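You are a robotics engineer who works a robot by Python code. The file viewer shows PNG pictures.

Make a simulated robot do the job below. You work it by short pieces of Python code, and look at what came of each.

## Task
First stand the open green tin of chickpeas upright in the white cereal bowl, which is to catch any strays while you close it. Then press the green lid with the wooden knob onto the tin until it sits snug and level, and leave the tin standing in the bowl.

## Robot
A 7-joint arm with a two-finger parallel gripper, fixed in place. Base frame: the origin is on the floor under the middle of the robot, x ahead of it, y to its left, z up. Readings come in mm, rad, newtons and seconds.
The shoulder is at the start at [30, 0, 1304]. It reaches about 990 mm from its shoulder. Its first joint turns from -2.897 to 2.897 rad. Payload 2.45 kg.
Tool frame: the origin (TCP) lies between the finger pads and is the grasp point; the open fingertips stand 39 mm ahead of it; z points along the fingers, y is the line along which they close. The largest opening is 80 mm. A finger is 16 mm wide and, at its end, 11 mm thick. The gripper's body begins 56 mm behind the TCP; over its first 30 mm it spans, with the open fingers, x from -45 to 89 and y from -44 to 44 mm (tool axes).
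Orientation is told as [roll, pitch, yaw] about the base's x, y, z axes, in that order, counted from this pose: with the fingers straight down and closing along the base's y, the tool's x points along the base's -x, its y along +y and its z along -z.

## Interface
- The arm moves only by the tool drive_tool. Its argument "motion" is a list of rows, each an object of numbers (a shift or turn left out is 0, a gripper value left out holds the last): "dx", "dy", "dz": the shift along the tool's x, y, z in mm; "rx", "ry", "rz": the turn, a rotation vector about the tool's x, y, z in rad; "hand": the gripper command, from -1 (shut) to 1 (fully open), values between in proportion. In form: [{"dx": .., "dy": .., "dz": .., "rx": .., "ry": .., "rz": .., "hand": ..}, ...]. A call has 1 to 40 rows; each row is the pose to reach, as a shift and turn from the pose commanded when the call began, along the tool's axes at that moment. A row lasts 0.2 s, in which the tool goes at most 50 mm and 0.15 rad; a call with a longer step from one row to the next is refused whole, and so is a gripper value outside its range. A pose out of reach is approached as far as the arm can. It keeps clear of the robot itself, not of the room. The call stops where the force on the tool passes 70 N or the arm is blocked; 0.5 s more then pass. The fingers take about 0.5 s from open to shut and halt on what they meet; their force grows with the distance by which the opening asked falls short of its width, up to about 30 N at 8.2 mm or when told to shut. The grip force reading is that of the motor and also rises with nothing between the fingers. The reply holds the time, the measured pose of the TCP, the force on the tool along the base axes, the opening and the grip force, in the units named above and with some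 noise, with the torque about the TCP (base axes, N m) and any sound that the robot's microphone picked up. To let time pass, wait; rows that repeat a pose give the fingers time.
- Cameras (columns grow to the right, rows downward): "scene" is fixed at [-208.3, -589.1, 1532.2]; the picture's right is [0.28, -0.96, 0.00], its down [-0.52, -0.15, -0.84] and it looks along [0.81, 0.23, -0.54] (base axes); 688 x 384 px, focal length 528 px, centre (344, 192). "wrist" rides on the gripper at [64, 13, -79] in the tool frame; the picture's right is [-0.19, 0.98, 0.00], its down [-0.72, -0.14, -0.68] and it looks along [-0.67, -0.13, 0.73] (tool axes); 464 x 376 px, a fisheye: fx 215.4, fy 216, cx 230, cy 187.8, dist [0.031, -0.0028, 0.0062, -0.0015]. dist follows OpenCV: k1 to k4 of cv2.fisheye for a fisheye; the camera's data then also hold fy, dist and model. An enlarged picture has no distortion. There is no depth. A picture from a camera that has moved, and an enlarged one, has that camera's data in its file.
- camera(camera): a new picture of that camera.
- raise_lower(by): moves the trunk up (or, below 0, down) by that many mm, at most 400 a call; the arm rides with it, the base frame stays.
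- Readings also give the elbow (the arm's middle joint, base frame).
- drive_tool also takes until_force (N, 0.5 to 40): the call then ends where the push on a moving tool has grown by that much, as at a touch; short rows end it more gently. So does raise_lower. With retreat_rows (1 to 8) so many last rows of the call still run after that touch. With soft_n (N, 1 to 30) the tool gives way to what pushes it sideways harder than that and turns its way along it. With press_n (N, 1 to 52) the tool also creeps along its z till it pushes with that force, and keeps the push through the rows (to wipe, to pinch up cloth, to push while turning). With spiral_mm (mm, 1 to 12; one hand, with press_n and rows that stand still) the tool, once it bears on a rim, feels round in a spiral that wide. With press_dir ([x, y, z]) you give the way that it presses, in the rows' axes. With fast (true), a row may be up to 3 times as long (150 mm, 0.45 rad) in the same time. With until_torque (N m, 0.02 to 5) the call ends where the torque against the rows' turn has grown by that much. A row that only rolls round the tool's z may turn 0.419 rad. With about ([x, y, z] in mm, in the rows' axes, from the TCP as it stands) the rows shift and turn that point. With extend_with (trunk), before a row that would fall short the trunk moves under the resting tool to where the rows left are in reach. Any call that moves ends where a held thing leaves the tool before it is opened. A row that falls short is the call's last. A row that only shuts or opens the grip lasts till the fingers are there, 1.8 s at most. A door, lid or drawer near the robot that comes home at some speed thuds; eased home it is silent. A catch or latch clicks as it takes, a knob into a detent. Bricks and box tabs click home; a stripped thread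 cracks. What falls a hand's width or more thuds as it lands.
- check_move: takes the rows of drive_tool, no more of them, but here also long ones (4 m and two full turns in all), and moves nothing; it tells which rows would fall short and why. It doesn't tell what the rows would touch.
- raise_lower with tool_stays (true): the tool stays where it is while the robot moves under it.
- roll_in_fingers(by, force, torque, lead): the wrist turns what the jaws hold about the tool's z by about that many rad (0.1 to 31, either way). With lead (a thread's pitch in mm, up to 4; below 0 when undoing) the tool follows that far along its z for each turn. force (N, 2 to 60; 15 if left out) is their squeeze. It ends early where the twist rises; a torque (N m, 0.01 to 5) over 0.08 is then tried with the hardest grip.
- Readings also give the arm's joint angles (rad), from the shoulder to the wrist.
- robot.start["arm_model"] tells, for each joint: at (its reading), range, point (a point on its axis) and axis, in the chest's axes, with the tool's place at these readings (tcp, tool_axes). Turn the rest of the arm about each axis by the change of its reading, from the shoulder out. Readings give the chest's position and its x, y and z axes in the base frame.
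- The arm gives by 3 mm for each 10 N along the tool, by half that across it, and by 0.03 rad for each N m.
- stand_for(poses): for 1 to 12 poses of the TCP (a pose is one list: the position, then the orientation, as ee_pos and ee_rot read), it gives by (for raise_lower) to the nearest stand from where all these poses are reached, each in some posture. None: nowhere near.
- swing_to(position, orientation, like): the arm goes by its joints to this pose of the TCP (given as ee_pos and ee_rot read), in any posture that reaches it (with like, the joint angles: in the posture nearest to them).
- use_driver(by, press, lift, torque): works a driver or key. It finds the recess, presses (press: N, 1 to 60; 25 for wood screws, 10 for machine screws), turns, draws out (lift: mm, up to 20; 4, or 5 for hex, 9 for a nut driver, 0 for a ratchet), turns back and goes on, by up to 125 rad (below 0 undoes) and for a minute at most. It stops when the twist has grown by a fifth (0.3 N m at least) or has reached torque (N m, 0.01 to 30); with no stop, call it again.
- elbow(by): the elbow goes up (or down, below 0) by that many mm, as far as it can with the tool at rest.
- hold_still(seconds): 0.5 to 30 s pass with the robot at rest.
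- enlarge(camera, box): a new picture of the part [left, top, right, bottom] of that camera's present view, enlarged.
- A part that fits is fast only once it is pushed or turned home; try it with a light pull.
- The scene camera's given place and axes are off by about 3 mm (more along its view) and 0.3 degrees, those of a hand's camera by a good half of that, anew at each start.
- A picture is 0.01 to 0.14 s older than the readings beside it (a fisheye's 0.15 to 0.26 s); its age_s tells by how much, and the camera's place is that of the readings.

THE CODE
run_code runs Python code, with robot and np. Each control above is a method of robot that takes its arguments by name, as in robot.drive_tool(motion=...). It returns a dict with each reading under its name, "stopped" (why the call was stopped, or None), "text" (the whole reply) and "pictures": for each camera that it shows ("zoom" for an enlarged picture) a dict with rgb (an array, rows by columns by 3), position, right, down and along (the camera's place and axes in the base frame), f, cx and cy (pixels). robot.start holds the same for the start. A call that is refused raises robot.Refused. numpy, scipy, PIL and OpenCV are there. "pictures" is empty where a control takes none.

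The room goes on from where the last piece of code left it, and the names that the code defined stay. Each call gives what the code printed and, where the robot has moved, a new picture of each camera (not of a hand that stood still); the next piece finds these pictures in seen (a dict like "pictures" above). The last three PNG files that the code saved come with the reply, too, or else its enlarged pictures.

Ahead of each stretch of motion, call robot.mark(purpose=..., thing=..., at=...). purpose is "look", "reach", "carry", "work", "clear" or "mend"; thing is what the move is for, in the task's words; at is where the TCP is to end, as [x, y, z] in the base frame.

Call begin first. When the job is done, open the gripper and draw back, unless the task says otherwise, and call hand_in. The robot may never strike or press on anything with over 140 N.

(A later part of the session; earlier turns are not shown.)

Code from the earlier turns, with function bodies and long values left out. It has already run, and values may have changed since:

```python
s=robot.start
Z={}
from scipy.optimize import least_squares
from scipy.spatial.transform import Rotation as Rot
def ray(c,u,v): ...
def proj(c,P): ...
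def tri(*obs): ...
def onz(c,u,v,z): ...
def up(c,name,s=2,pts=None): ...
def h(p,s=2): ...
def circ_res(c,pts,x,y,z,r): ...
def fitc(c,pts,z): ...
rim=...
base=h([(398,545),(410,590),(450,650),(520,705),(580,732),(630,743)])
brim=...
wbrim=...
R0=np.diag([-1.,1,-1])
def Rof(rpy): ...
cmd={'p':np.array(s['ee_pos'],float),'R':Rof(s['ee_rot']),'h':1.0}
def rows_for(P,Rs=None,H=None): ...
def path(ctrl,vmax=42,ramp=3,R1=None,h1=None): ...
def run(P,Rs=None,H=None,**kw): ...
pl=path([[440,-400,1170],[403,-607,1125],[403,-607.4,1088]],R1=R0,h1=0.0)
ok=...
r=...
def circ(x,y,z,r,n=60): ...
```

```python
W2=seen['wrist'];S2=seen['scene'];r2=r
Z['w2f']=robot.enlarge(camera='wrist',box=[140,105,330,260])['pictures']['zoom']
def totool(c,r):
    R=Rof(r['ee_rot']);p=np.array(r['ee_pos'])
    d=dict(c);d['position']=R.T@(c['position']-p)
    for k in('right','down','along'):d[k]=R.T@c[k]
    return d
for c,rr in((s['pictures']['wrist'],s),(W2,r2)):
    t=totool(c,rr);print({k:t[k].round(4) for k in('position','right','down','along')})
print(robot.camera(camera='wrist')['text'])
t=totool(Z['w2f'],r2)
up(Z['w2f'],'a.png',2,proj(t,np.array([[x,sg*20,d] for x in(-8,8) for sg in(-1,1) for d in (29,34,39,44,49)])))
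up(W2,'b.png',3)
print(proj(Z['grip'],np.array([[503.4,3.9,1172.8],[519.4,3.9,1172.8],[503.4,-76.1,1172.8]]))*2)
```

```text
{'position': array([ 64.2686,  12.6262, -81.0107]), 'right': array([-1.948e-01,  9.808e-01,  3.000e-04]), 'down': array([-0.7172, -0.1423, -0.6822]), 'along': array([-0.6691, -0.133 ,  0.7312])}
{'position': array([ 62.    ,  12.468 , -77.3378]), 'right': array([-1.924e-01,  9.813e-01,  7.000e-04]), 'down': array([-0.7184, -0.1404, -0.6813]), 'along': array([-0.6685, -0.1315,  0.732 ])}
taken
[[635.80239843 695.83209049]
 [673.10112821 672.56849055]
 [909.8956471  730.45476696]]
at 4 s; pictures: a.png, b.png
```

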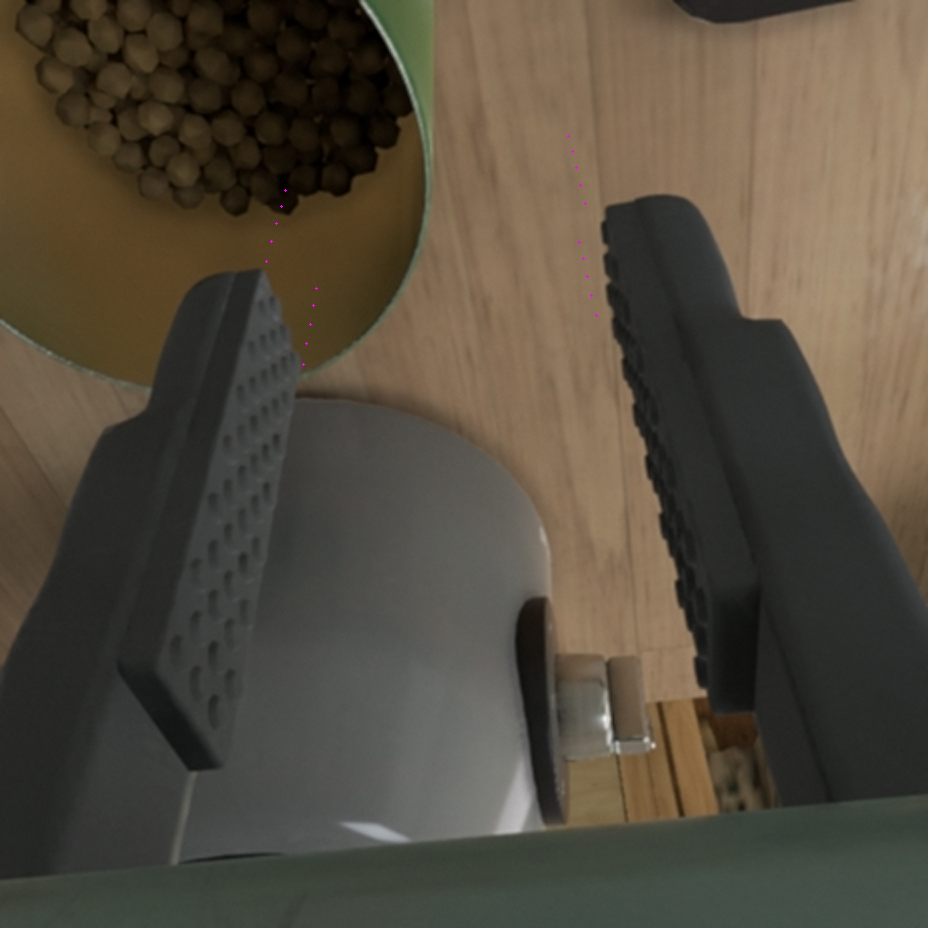

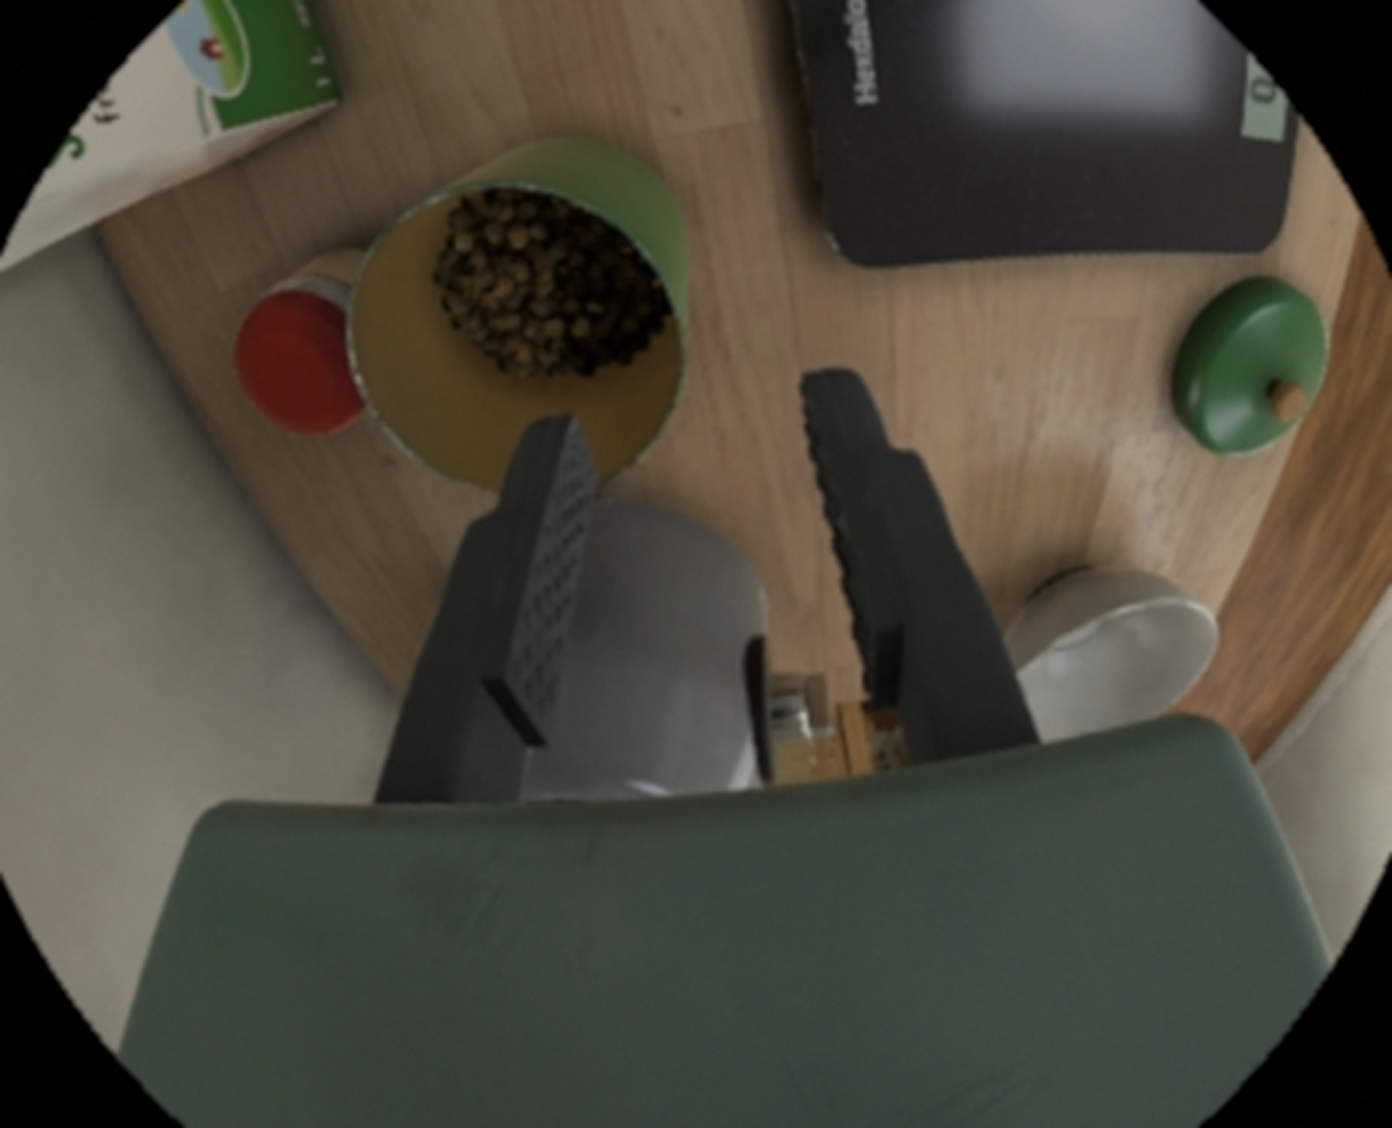

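```python
CP=np.array([64,12.7,-79.])
ta=totool(s['pictures']['wrist'],s);tb=totool(W2,r2)
M=sum(np.stack([t[k] for k in('right','down','along')],1) for t in(ta,tb))/2
U,_,Vt=np.linalg.svd(M);CR=U@Vt
def tcp_from(c):
    R=np.stack([c[k] for k in('right','down','along')],1)@CR.T
    U,_,Vt=np.linalg.svd(R);R=U@Vt
    return c['position']-R@CP,R
def rpy(R):return Rot.from_matrix(R@R0.T).as_euler('xyz').round(4)
def intool(c):
    d=dict(c);d['position']=CP
    for i,k in enumerate(('right','down','along')):d[k]=CR[:,i]
    return d
for c in (s['pictures']['wrist'],W2):
    p,R=tcp_from(c);print(p.round(1),rpy(R))
def onx(c,u,v,x):
    o,d=ray(c,u,v);return (o+d*(x-o[0])/d[0]).round(1)
print('open')
for uv in h([(491,406),(893,336),(385,622),(1012,533)],3):print(onx(intool(s['pictures']['wrist']),*uv,7.5))
print('half')
for uv in h([(262,270),(607,207),(130,664),(712,596)],2):print(onx(intool(Z['w2f']),*uv,7.5))
print(onx(intool(Z['w2f']),*h([(220,768)])[0],-7.5))
p,R=tcp_from(W2)
print('scene half',[onx(Z['grip2'],*uv,p[0]-7.5)-p for uv in h([(397,568),(688,617),(753,226)])])
p,R=tcp_from(s['pictures']['wrist'])
print('scene open',[onx(Z['grip'],*uv,p[0]-7.5)-p for uv in h([(630,682),(911,716),(580,460)])])
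wrim=h([(200,510),(212,430),(250,360),(320,299),(400,271),(480,268),(580,291),(680,350),(770,436),(825,530),(845,630),(828,730),(780,805),(720,852),(500,872),(400,830),(300,752),(235,660)])
wbase=h([(560,174),(620,173),(700,200),(780,265),(830,350),(846,420)])
f=least_squares(lambda p:circ_res(Z['tin2'],rim,*p[:4])+circ_res(Z['w2tin'],wrim,*p[:4])+circ_res(Z['tin2'],base,p[0],p[1],p[4],p[3])+circ_res(Z['w2tin'],wbase,p[0],p[1],p[4],p[3]),[400,-650,1020,50,918]);print(f.x.round(1),np.std(f.fun))
for z in (1010,1015,1020):print(z,fitc(Z['w2tin'],wrim,z))
for z in (910,915,920):print(z,fitc(Z['w2tin'],wbase,z))
print('knob wrist-wrist',tri((Z['wlid'],221,286),(Z['w2lid'],240,302.5)))
print('seam edge',tri((Z['wlid'],330,185),(Z['w2lid'],362,180)))
```

```text
[ 511.2  -36.3 1213.9] [ 0.0021  0.0004 -0.0002]
[ 402.  -608.8 1089. ] [-0.0031  0.0006  0.0012]
open
[  7.5 -42.9  42.4]
[ 7.5 43.3 41.9]
[  7.5 -44.4 -20.1]
[  7.5  43.6 -20. ]
half
[  7.5 -21.5  29.8]
[ 7.5 23.  30. ]
[  7.5 -23.9 -32.5]
[  7.5  22.5 -32.9]
[ -7.5 -21.5 -33.5]
scene half [array([ -7.4646033 ,  24.3646809 , -20.39797781]), array([ -7.4646033 , -16.9353191 , -20.19797781]), array([ -7.4646033 , -15.7353191 ,  48.00202219])]
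scene open [array([ -7.46884863,  41.25052334, -37.35089647]), array([ -7.46884863, -40.74947666, -37.05089647]), array([-7.46884863, 40.45052334, 21.64910353])]
[ 396.4 -654.5 1019.7   45.9  923.5] 1.01006078177264
1010 (array([ 399.3, -658.4,   47.9]), 0.22)
1015 (array([ 397.4, -656.4,   46.4]), 0.22)
1020 (array([ 395.4, -654.5,   44.9]), 0.21)
910 (array([ 400.1, -659.5,   49.1]), 0.05)
915 (array([ 398.9, -658.3,   48.2]), 0.05)
920 (array([ 397.7, -657.1,   47.2]), 0.05)
knob wrist-wrist (array([ 486.1, -329.8,  949.7]), [0.2, 0.2])
seam edge (array([ 461.2, -274.4,  915.7]), [1.0, 1.0])
at 4 s; pictures: none, as the robot has not moved
```

```python
cmd['p'],cmd['R']=tcp_from(W2)
G=[398.8,-610.7,999]
robot.mark(purpose='reach',thing='open green tin of chickpeas',at=G)
P,Rs,H=path([[398.8,-610.7,1050],G],vmax=26,ramp=2,R1=R0,h1=-0.2)
P=np.r_[P,[G]];Rs=Rs+[R0];H=H+[-1]
r=run(P,Rs,H)
```

```text
time: 7.0
ee_pos: [399.8, -608.4, 999.2]
ee_rot: [0.0, 0.002, 0.002]
wrist_force: [-0.7, 0.5, -0.7]
ft_torque: [0.11, 0.02, 0.0]
opening: 3.9
grasp_force: 28.5
joint angles: [0.995, 1.223, -0.063, 1.021, 0.073, 0.901, -1.063]
elbow: [243.1, -330.0, 1404.8]
joints allow a turn about the tool's z of: [4.538, -2.269]
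trunk travel left (down, up): [-332.0, 208.0]
chest position: [-0.4, 0.6, 1303.7]
chest axes: [[1.0, 0.0001, -0.0004], [-0.0001, 1.0, 0.0003], [0.0004, -0.0003, 1.0]]
at 7 s; pictures: scene, wrist
```

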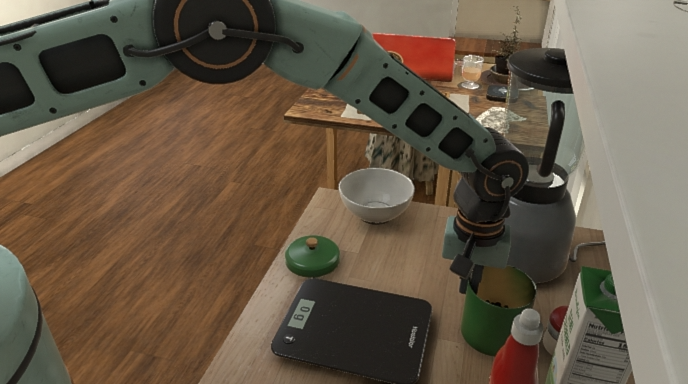

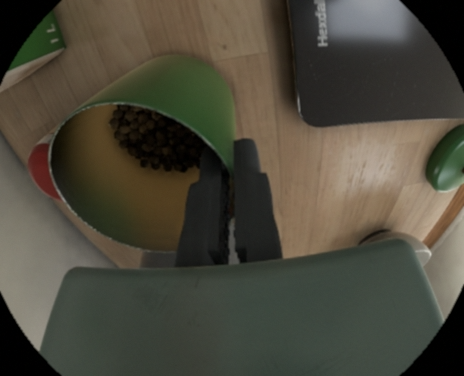

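```python
W3=seen['wrist'];p,R=tcp_from(W3);print(p.round(1),rpy(R))
Z['w3tin']=robot.enlarge(camera='wrist',box=[40,48,250,258])['pictures']['zoom']
Z['tin3']=robot.enlarge(camera='scene',box=[458,255,548,358])['pictures']['zoom']
up(W3,'a.png',3,proj(W3,np.r_[circ(398.8,-657.8,1011,47.6),circ(398.8,-657.8,916,47.6)]))
up(Z['tin3'],'b.png',2,proj(Z['tin3'],np.r_[circ(403.2,-654.9,1014.5,47.5),circ(403.2,-654.9,918,47.5)]))
up(Z['w2bowl'],'c.png',2)
```

```text
[ 400.1 -609.9  998.1] [0.0015 0.0024 0.0021]
at 7 s; pictures: a.png, b.png, c.png
```

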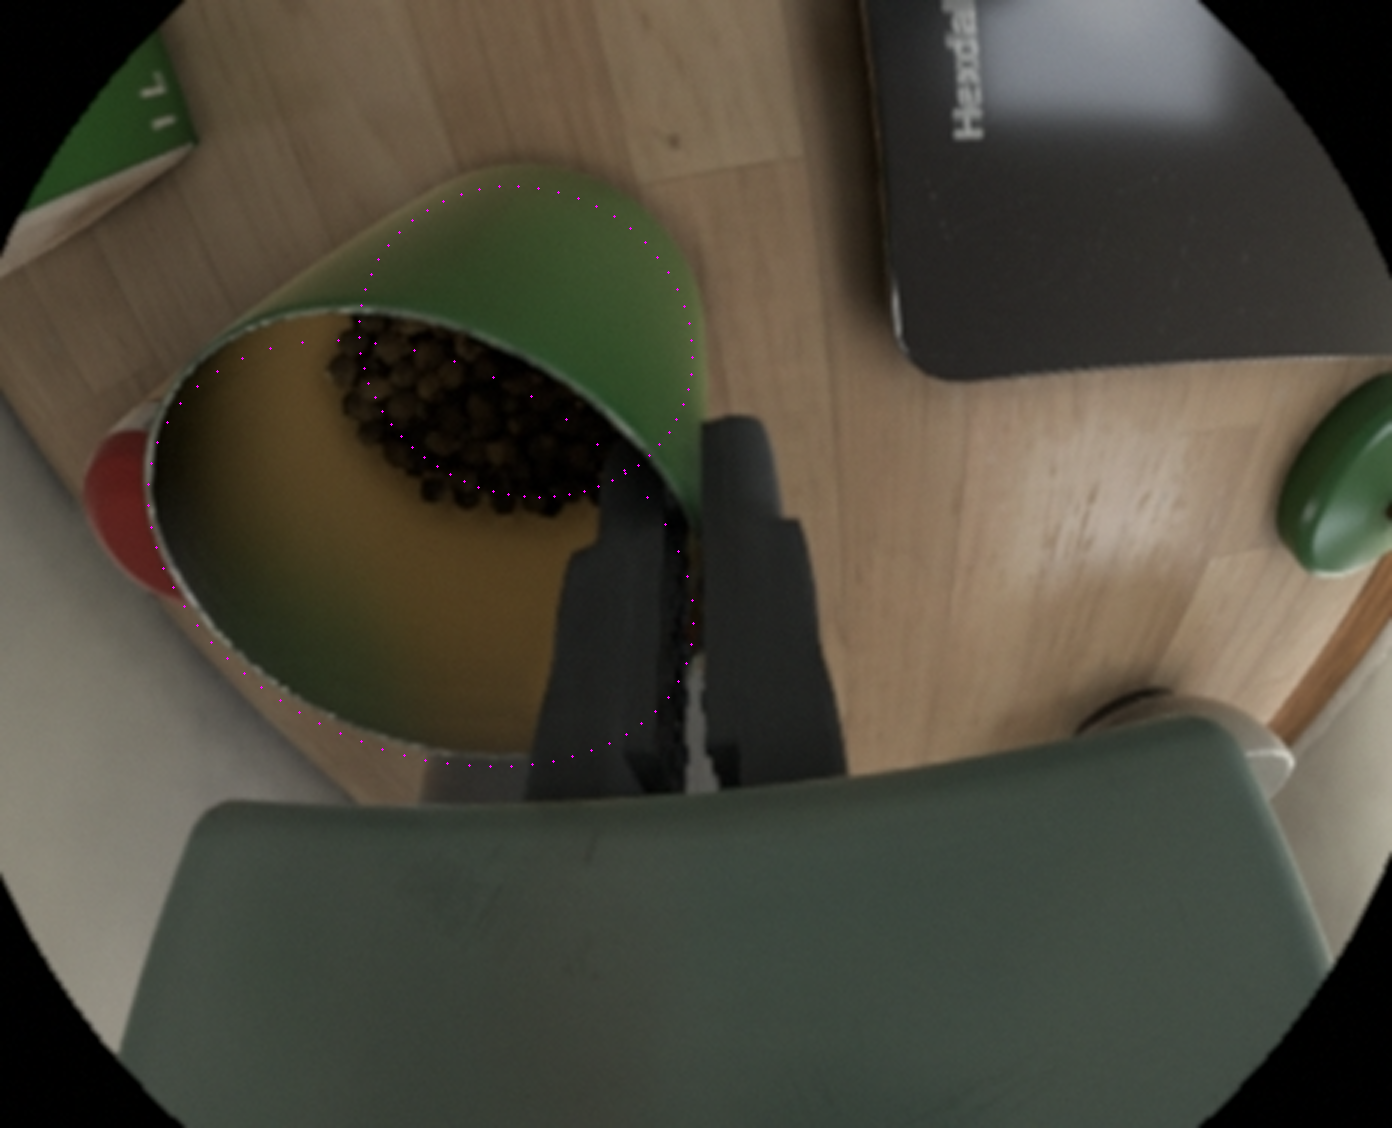

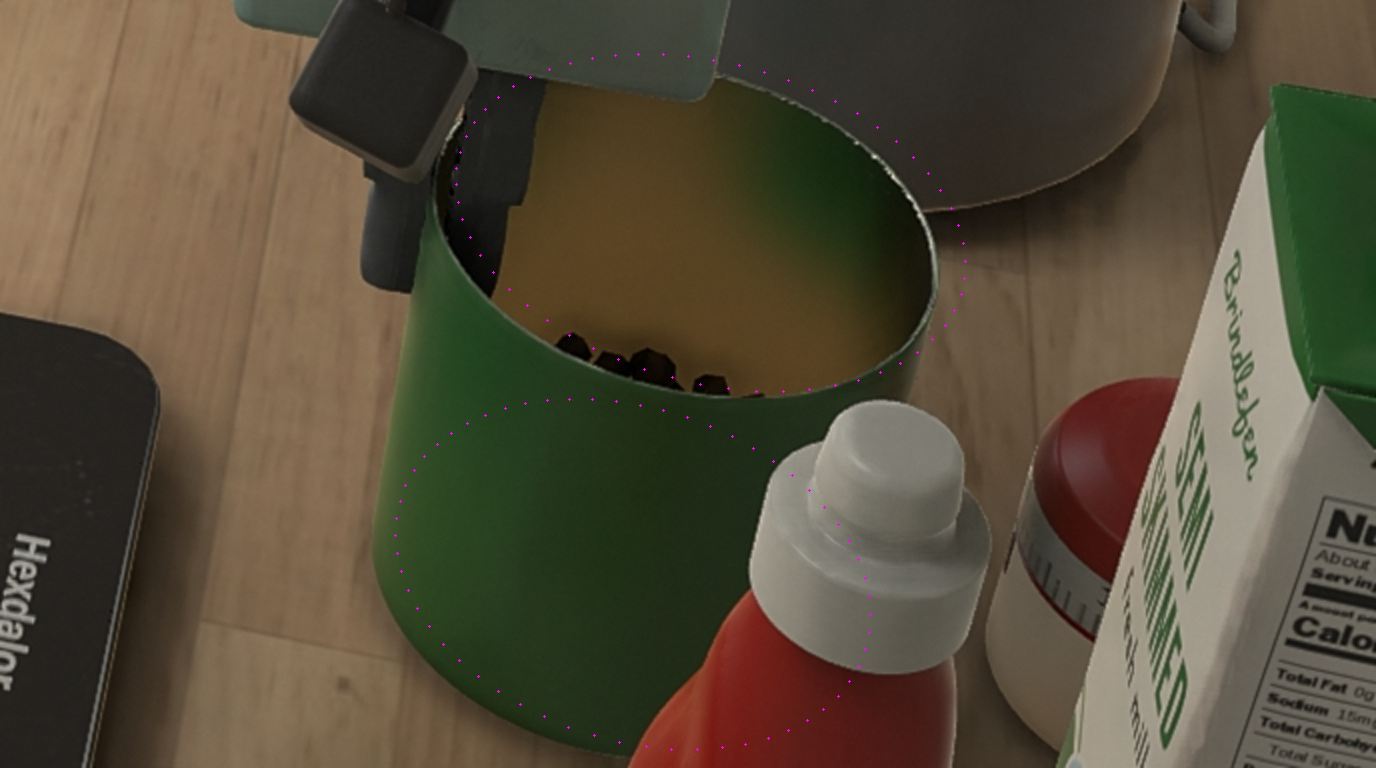

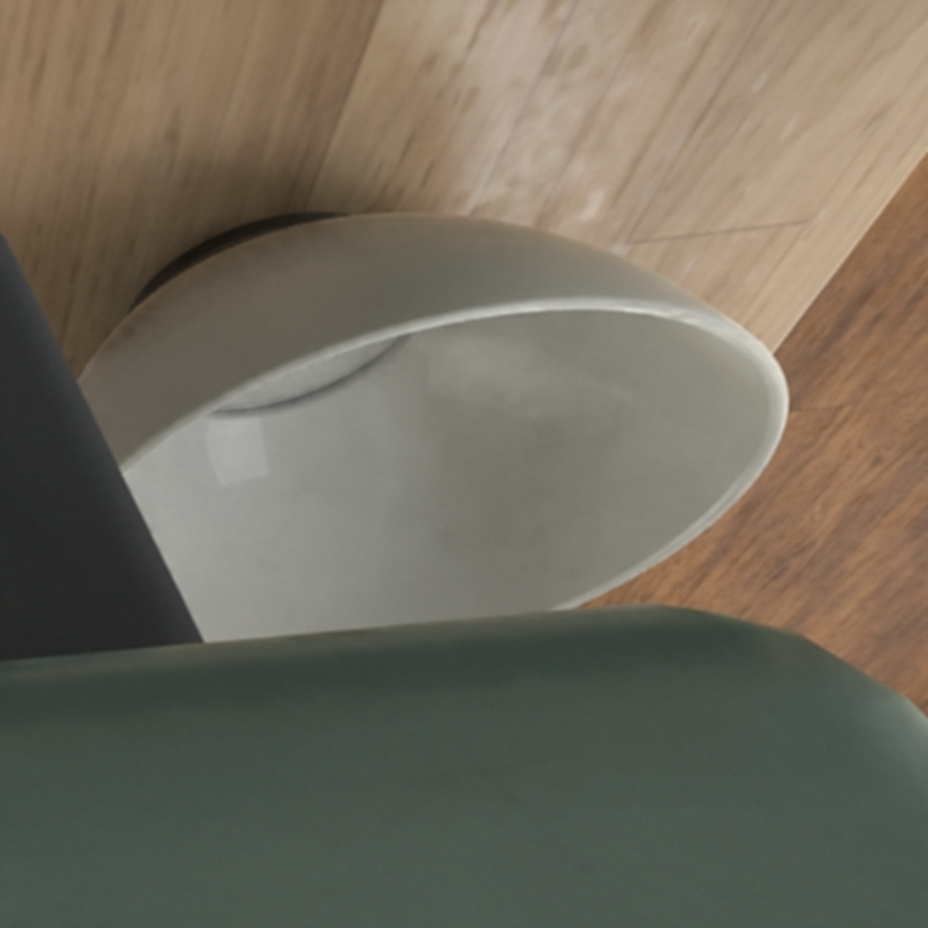

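```python
def corr(c,q):
    # q: 3 shift (cam axes, mm), 3 rotation (cam axes)
    A=np.stack([c[k] for k in('right','down','along')],1);d=dict(c)
    d['position']=c['position']+A@q[:3];B=A@Rot.from_rotvec(q[3:6]).as_matrix()
    for i,k in enumerate(('right','down','along')):d[k]=B[:,i]
    return d
def isS(c):return abs(c['position'][0]+208.3)<1
def o2(n,u,v):return (Z[n],*h([(u,v)])[0])
def o3(c,u,v):return (c,*h([(u,v)],3)[0])
feats=[[(Z['lid'],343,123),(Z['wlid'],221,286),(Z['w2lid'],240,302.5)],
[o2('tin2',343,685),o2('w2tin',826,116),o3(W3,673,141)],
[o2('tin2',402,660),o2('w2tin',783,190),o3(W3,640,184)],
[o2('tin2',204,621),o3(W2,762,120),o3(W3,802,157)],
[(Z['bowl'],67,243),o2('w2bowl',808,222)],[(Z['bowl'],148,256),o2('w2bowl',630,242)],
[(Z['lid'],597,183),(Z['wlid'],211,369),o3(W3,1207,554)],
[(Z['lid'],548,311),(Z['wlid'],96,238),o3(W3,1272,425)],
[(Z['lid'],143,227),(Z['wlid'],330,185),(Z['w2lid'],366,180)]]
w2brim=h([(135,458),(200,410),(300,360),(400,322),(500,302),(600,297),(700,309),(760,342),(789,400),(770,465),(700,535),(600,597)])
w3rim=h([(146,470),(165,400),(215,343),(280,313),(360,306),(450,322),(540,363),(620,425),(680,500),(500,756),(400,741),(300,700),(220,641),(165,560)],3)
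w3base=h([(470,171),(530,163),(590,176),(650,215),(690,275),(703,330)],3)
rim3=h([(432,190),(445,245),(490,303),(560,353),(660,390),(760,400),(860,383),(920,340),(940,275),(915,200),(850,132),(780,94),(730,76)])
base3=h([(373,550),(385,600),(425,660),(490,712),(560,743),(620,756)])
lbase=[(196,232),(215,268),(260,300),(340,314),(410,301),(465,268),(494,222)]
w2lbase=h([(66,640),(80,575),(130,490),(200,418),(300,346),(400,299),(480,281),(530,279)])
def cres(c,pts,x,y,z,r):
    # angular distance (mrad) of rays from a level circle
    C=circ(x,y,z,r,360)-c['position'];C/=np.linalg.norm(C,axis=1)[:,None];out=[]
    for u,v in pts:
        d=ray(c,u,v)[1];i=np.argmax(C@d);n=np.cross(C[i],C[(i+1)%360]-C[i-1]);out.append(1e3*d@n/np.linalg.norm(n))
    return out
F0=np.array([tri(*f)[0] for f in feats])
def res(x):
    qs,qw=x[:6],x[6:12];K=lambda c:corr(c,qs if isS(c) else qw)
    z0,zt,rt,x1,y1,x2,y2,bx,by,bz,br,lx,ly,lr=x[12:26];F=x[26:].reshape(-1,3)
    o=[*(qs/[3,3,5,.005,.005,.005]),*(qw/[1.7,1.7,2.5,.003,.003,.003])]
    for i,f in enumerate(feats):
        for c,u,v in f:
            a,d=ray(K(c),u,v);e=F[i]-a;o+=list(np.cross(d,e/np.linalg.norm(e))*1e3/(1 if isS(c) else 3))
        if i:o.append((F[i,2]-z0)/.3)
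    for c,pts,pp in [(Z['tin2'],rim,(x1,y1,zt,rt)),(Z['tin2'],base,(x1,y1,z0+1,rt)),(Z['w2tin'],wrim,(x1,y1,zt,rt)),(Z['w2tin'],wbase,(x1,y1,z0+1,rt)),
        (Z['tin3'],rim3,(x2,y2,zt,rt)),(Z['tin3'],base3,(x2,y2,z0+1,rt)),(W3,w3rim,(x2,y2,zt,rt)),(W3,w3base,(x2,y2,z0+1,rt)),
        (Z['bowl'],brim,(bx,by,bz,br)),(Z['wbowl'],wbrim,(bx,by,bz,br)),(Z['w2bowl'],w2brim,(bx,by,bz,br)),(Z['lid'],lbase,(lx,ly,z0,lr)),(Z['w2lid'],w2lbase,(lx,ly,z0,lr))]:
        o+=list(np.array(cres(K(c),pts,*pp))/(1 if isS(c) else 5 if c is W3 else 3))
    return np.array(o)
x0=np.r_[np.zeros(12),916,1011,47.5,399,-658,395,-654,653,-407,980,74,487,-330,49,F0.ravel()]
ba=least_squares(res,x0,x_scale='jac',diff_step=None,loss='soft_l1')
np.set_printoptions(suppress=True,linewidth=150)
print(ba.x[:12].round(4));print(dict(zip('z0,zt,rt,x1,y1,x2,y2,bx,by,bz,br,lx,ly,lr'.split(','),ba.x[12:26].round(1).tolist())));print(ba.x[26:29].round(1),np.std(ba.fun),np.abs(ba.fun).max())
qs,qw=ba.x[:6],ba.x[6:12]
K=lambda c:corr(c,qs if isS(c) else qw)
for uv in h([(262,270),(607,207)],2):print('tips wrist',onx(corr(intool(Z['w2f']),qw),*uv,7.5))
for uv in h([(491,406),(893,336)],3):print('tips wrist open',onx(corr(intool(s['pictures']['wrist']),qw),*uv,7.5))
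p,R=tcp_from(W2)
print('scene half',[onx(K(Z['grip2']),*uv,p[0]-7.5)-p for uv in h([(397,568),(688,617)])])
p,R=tcp_from(s['pictures']['wrist'])
print('scene open',[onx(K(Z['grip']),*uv,p[0]-7.5)-p for uv in h([(630,682),(911,716)])])
p,R=tcp_from(W3)
print('scene shut',[onx(K(Z['tin3']),*uv,p[0]-7.5)-p for uv in h([(410,293)])],onx(corr(intool(W3),qw),*h([(705,423)],3)[0],7.5))
```

```text
[-1.0092  1.3568 -3.6001 -0.0035  0.0041  0.0021 -0.0639  0.5461  0.7114 -0.0018 -0.0028  0.0015]
{'z0': 912.8, 'zt': 1011.4, 'rt': 47.5, 'x1': 399.7, 'y1': -658.6, 'x2': 395.8, 'y2': -654.9, 'bx': 656.0, 'by': -411.0, 'bz': 979.1, 'br': 74.7, 'lx': 487.0, 'ly': -332.3, 'lr': 49.4}
[ 487.5 -332.   950.2] 0.6106192449373553 4.133841469683541
tips wrist [  7.5 -21.5  28.1]
tips wrist [ 7.5 22.3 28.1]
tips wrist open [  7.5 -42.6  40.5]
tips wrist open [ 7.5 42.1 39.6]
scene half [array([ -7.4646033 ,  20.8646809 , -25.69797781]), array([ -7.4646033 , -20.8353191 , -25.59797781])]
scene open [array([ -7.46884863,  39.25052334, -40.85089647]), array([ -7.46884863, -42.64947666, -40.55089647])]
scene shut [array([ -7.53339383,   3.74857265, -14.72537736])] [ 7.5  3.6 16.4]
at 7 s; pictures: none, as the robot has not moved
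```

```python
T=[659.5,-366.3,1086]
pl=path([[399,-610,1095],[410,-560,1105],[560,-410,1105],T],vmax=32,ramp=4)
c=pl[0]+[-4,-45,-85]
print(c.round());cl=min(np.hypot(*(c[:,:2]-[612,-690]).T).min()-85-48,np.hypot(*(c[:,:2]-[612,-590]).T).min()-20-48);print('clear',cl)
assert cl>30
robot.mark(purpose='carry',thing='open green tin of chickpeas',at=[659.5,-366.3,1015])
r=run(*pl)
```

```text
[[ 395. -656.  919.]
 [ 395. -655.  931.]
 [ 396. -651.  952.]
 [ 403. -639.  977.]
 [ 417. -618.  995.]
 [ 436. -594. 1005.]
 [ 456. -570. 1010.]
 [ 478. -547. 1013.]
 [ 501. -525. 1014.]
 [ 524. -504. 1014.]
 [ 548. -483. 1013.]
 [ 573. -463. 1012.]
 [ 598. -444. 1009.]
 [ 622. -429. 1006.]
 [ 640. -419. 1004.]
 [ 651. -413. 1002.]
 [ 656. -411. 1001.]]
clear 55.50548665150221
time: 10.9
ee_pos: [661.3, -365.1, 1087.2]
ee_rot: [0.002, 0.0, 0.001]
wrist_force: [0.2, -0.7, -3.5]
ft_torque: [0.13, 0.01, -0.02]
opening: 3.9
grasp_force: 27.7
joint angles: [0.494, 1.129, -0.07, 0.958, 0.073, 1.058, -0.56]
elbow: [366.7, -184.2, 1444.3]
joints allow a turn about the tool's z of: [3.84, -2.793]
trunk travel left (down, up): [-332.0, 208.0]
chest position: [-0.1, 0.6, 1303.7]
chest axes: [[1.0, 0.0, -0.0006], [0.0, 1.0, 0.0002], [0.0006, -0.0002, 1.0]]
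at 11 s; pictures: scene, wrist
```

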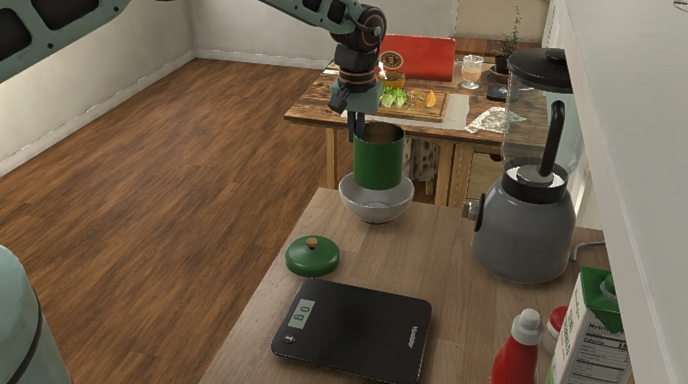

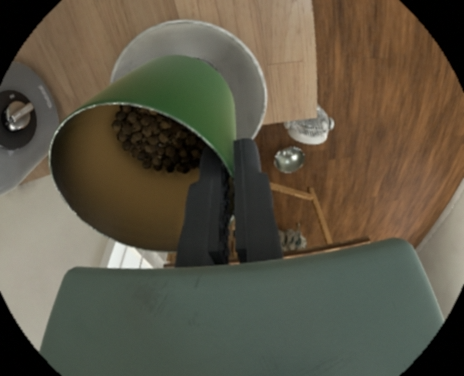

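```python
W4=seen['wrist'];p,R=tcp_from(W4);print(p.round(1),rpy(R))
p3,R3=tcp_from(W3)
tf=lambda X:(X-p3)@R3@R.T+p
tinpts=np.r_[tf(circ(395.8,-654.9,1011.4,47.5)),tf(circ(395.8,-654.9,913.8,47.5))]
print(tf(np.array([[395.8,-654.9,1011.4],[395.8,-654.9,913.8]])))
Z['w4']=robot.enlarge(camera='wrist',box=[105,10,275,150])['pictures']['zoom']
Z['s4']=robot.enlarge(camera='scene',box=[330,115,425,228])['pictures']['zoom']
A=np.r_[tinpts,circ(656,-411,979.1,74.7)]
up(Z['w4'],'a.png',2,proj(K(Z['w4']),A));up(Z['s4'],'b.png',2,proj(K(Z['s4']),A));up(W4,'c.png',3,proj(K(W4),A))
```

```text
[ 662.5 -364.7 1086.4] [ 0.0035 -0.001  -0.0003]
[[ 657.9852821  -409.71379443 1099.58913185]
 [ 658.3165914  -409.52233306 1001.98988197]]
at 11 s; pictures: a.png, b.png, c.png
```

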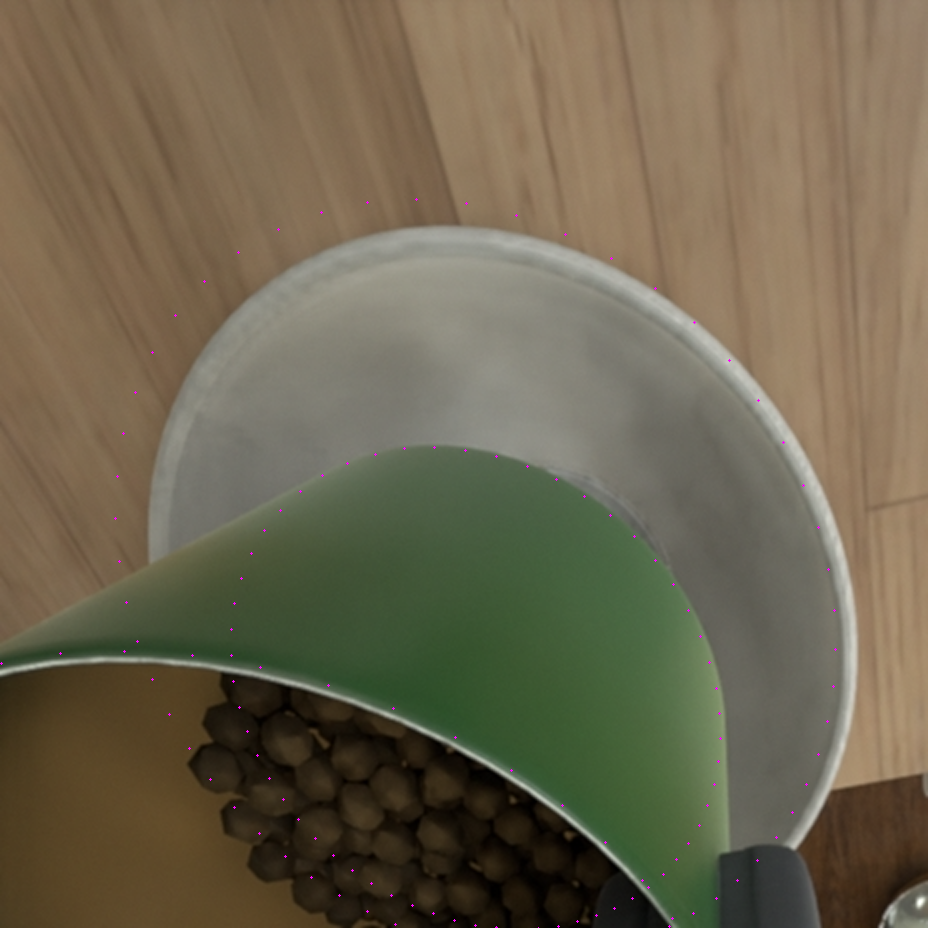

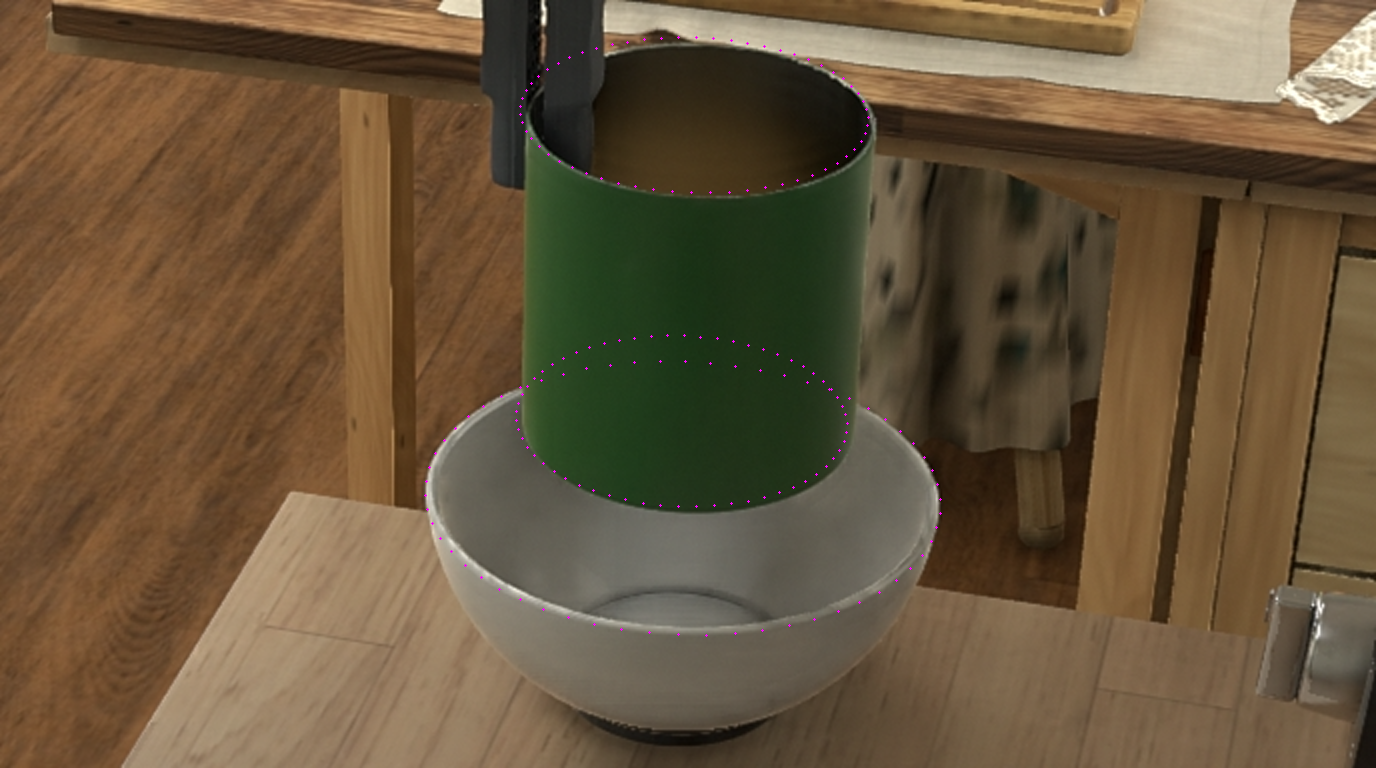

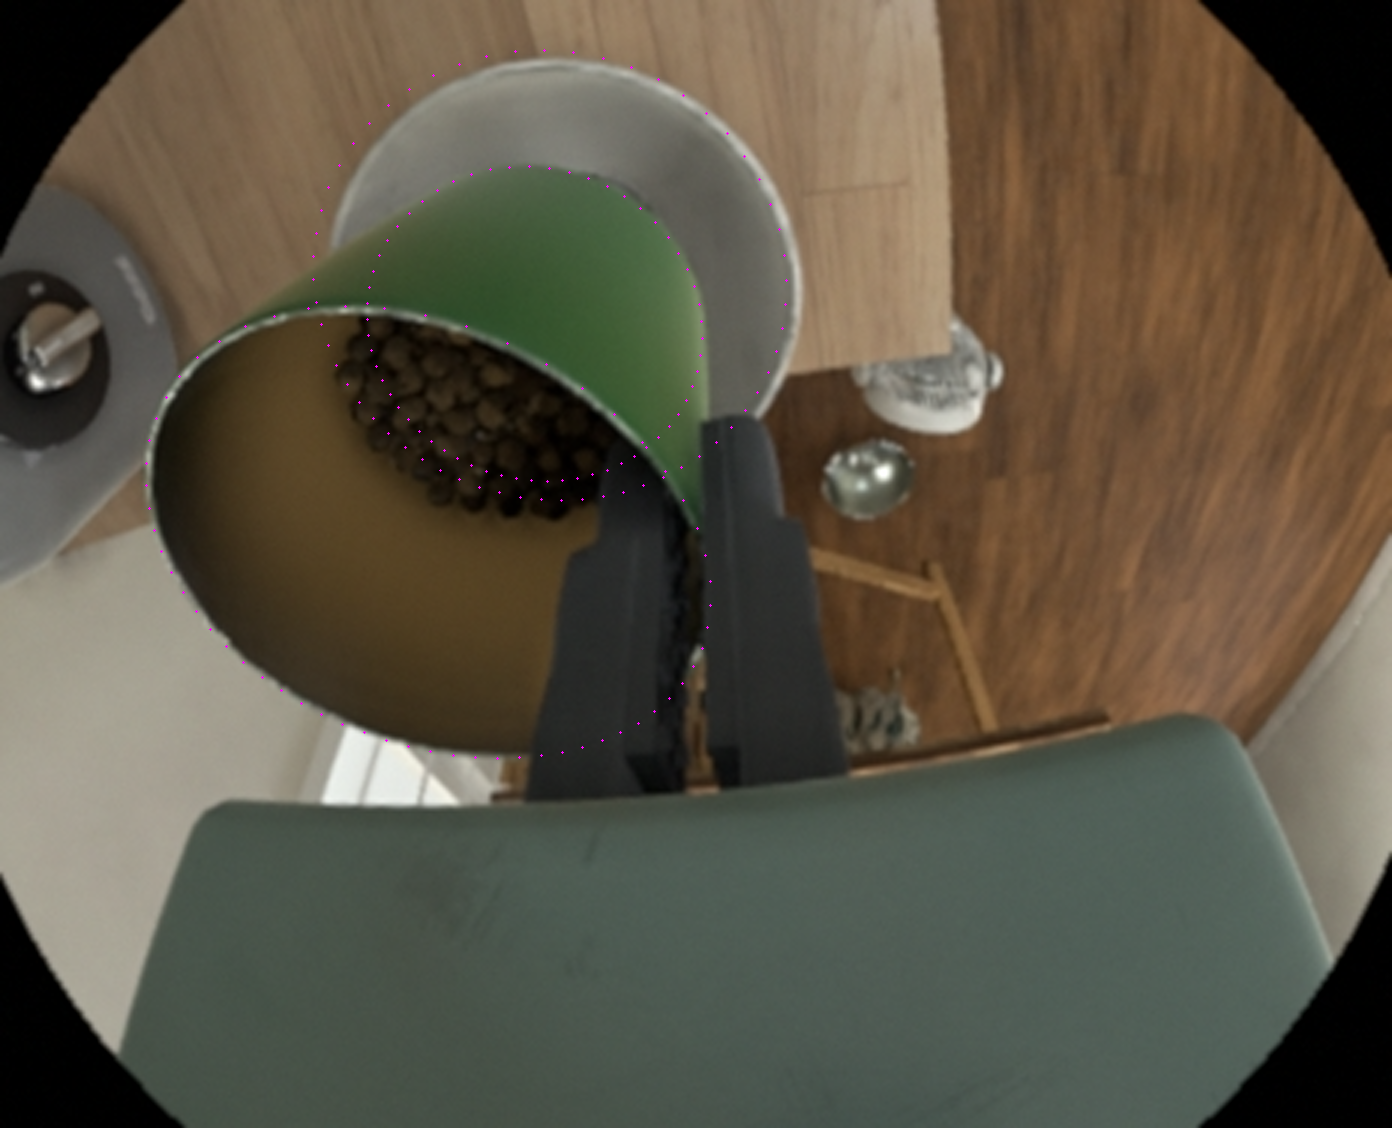

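```python
def circ3(c,n,r,N=360):
    n=np.array(n,float);n/=np.linalg.norm(n);a=np.cross([0,1,0],n);a/=np.linalg.norm(a);b=np.cross(n,a);t=np.linspace(0,2*np.pi,N,endpoint=False)
    return np.array(c)+r*(np.outer(np.cos(t),a)+np.outer(np.sin(t),b))
def cres3(c,pts,cen,n,r):
    C=circ3(cen,n,r)-c['position'];C/=np.linalg.norm(C,axis=1)[:,None];out=[]
    for u,v in pts:
        d=ray(c,u,v)[1];i=np.argmax(C@d);m=np.cross(C[i],C[(i+1)%360]-C[i-1]);out.append(1e3*d@m/np.linalg.norm(m))
    return np.array(out)
def sh(c,d):
    e=dict(c);e['position']=c['position']+d;return e
w4b=h([(148,540),(158,450),(200,355),(270,281),(350,241),(440,225),(530,236),(620,268),(710,334),(780,413),(835,530),(857,650),(845,760),(800,845)])
s4b=h([(426,490),(445,436),(510,393),(865,407),(915,445),(940,500),(915,560),(850,606),(770,629),(680,634),(570,616),(480,571),(440,528)])
s4r=h([(525,115),(545,158),(620,189),(710,199),(800,187),(860,157),(876,122),(855,85),(790,54),(700,42),(615,52)])
s4base=h([(525,435),(545,465),(600,497),(690,513),(780,501),(835,474),(852,448)])
w4r=h([(20,665),(120,655),(250,666),(380,704),(500,765),(600,840),(670,915)])
w4base=h([(390,449),(440,445),(520,460),(600,503),(670,573),(712,655),(724,720)])
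w4rr=h([(146,470),(165,400),(215,343),(280,313),(500,755),(400,740),(300,699),(220,640),(165,560)],3)
def res4(x):
    d=x[:3];b=x[3:6];br=x[6];t=x[7:10];n=np.array([x[10],x[11],1]);rt=x[12];Ht=x[13]
    w=sh(K(Z['w4']),d);ww=sh(K(W4),d);sc=K(Z['s4']);tb=t-n*Ht
    return np.r_[d/2,cres3(w,w4b,b,[0,0,1],br)/2,cres3(sc,s4b,b,[0,0,1],br)/.4,cres3(sc,s4r,t,n,rt)/.3,cres3(sc,s4base,tb,n,rt)/.3,cres3(w,w4r,t,n,rt)/2,cres3(w,w4base,tb,n,rt)/2,cres3(ww,w4rr,t,n,rt)/4,x[10:12]/.02]
f=least_squares(res4,[0,0,0,656,-411,979,74.7,658,-410,1099,0,0,47.5,97.6],x_scale='jac');print(f.x.round(3),np.std(f.fun))
x=f.x;print('tin base',x[7:10]-np.array([x[10],x[11],1])*x[13])
print(fitc(K(Z['w4']),w4b,979))
for i in range(3):
    c=robot.camera(camera='wrist')['pictures']['wrist'];print(c['position'],c['along'])
```

```text
[  -0.18    -2.844   -2.193  660.221 -410.037  976.813   75.072  658.107 -412.095 1097.963   -0.001   -0.003   47.681   97.863] 1.2424131407561296
tin base [ 658.24963162 -411.83368756 1000.10003385]
(array([ 660.5, -406.9,   75.2]), 0.27)
[ 598.4 -352.3 1165.4] [ 0.6694 -0.13   -0.7313]
[ 598.4 -352.3 1165.4] [ 0.6694 -0.13   -0.7313]
[ 598.4 -352.3 1165.4] [ 0.6694 -0.13   -0.7313]
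at 11 s; pictures: none, as the robot has not moved
```

```python
dz=np.r_[np.arange(5,56,5),np.arange(56.5,86,1.5)]
P=[cmd['p']+[2.0*min(1,d/20),1.8*min(1,d/20),-d] for d in dz]
robot.mark(purpose='carry',thing='open green tin of chickpeas',at=[663,-364,1018])
r=run(P,until_force=3)
W5=robot.camera(camera='wrist')['pictures']['wrist'];p,R=tcp_from(W5);print(p.round(1),rpy(R))
Z['s5']=robot.enlarge(camera='scene',box=[330,140,425,228])['pictures']['zoom']
up(Z['s5'],'a.png',2,proj(K(Z['s5']),circ(660.2,-410,976.8,75.07)));up(W5,'b.png',3)
```

```text
time: 16.1
ee_pos: [661.7, -364.2, 1018.0]
ee_rot: [0.002, 0.002, -0.001]
wrist_force: [-0.3, 0.3, -3.5]
ft_torque: [0.14, 0.0, -0.03]
opening: 3.9
grasp_force: 28.2
joint angles: [0.494, 1.239, -0.065, 0.922, 0.075, 0.983, -0.555]
elbow: [374.9, -190.0, 1396.7]
joints allow a turn about the tool's z of: [3.84, -2.793]
trunk travel left (down, up): [-332.0, 208.0]
chest position: [-0.3, 0.7, 1303.7]
chest axes: [[1.0, 0.0, -0.0004], [0.0, 1.0, 0.0001], [0.0004, -0.0001, 1.0]]
stopped in row 24: the force on the tool changed by as much as was asked; the commanded pose now lies on the row's line, as far along as the tool got
[ 662.6 -363.7 1017.5] [ 0.0028  0.0017 -0.0018]
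at 16 s; pictures: scene, wrist, a.png, b.png
```

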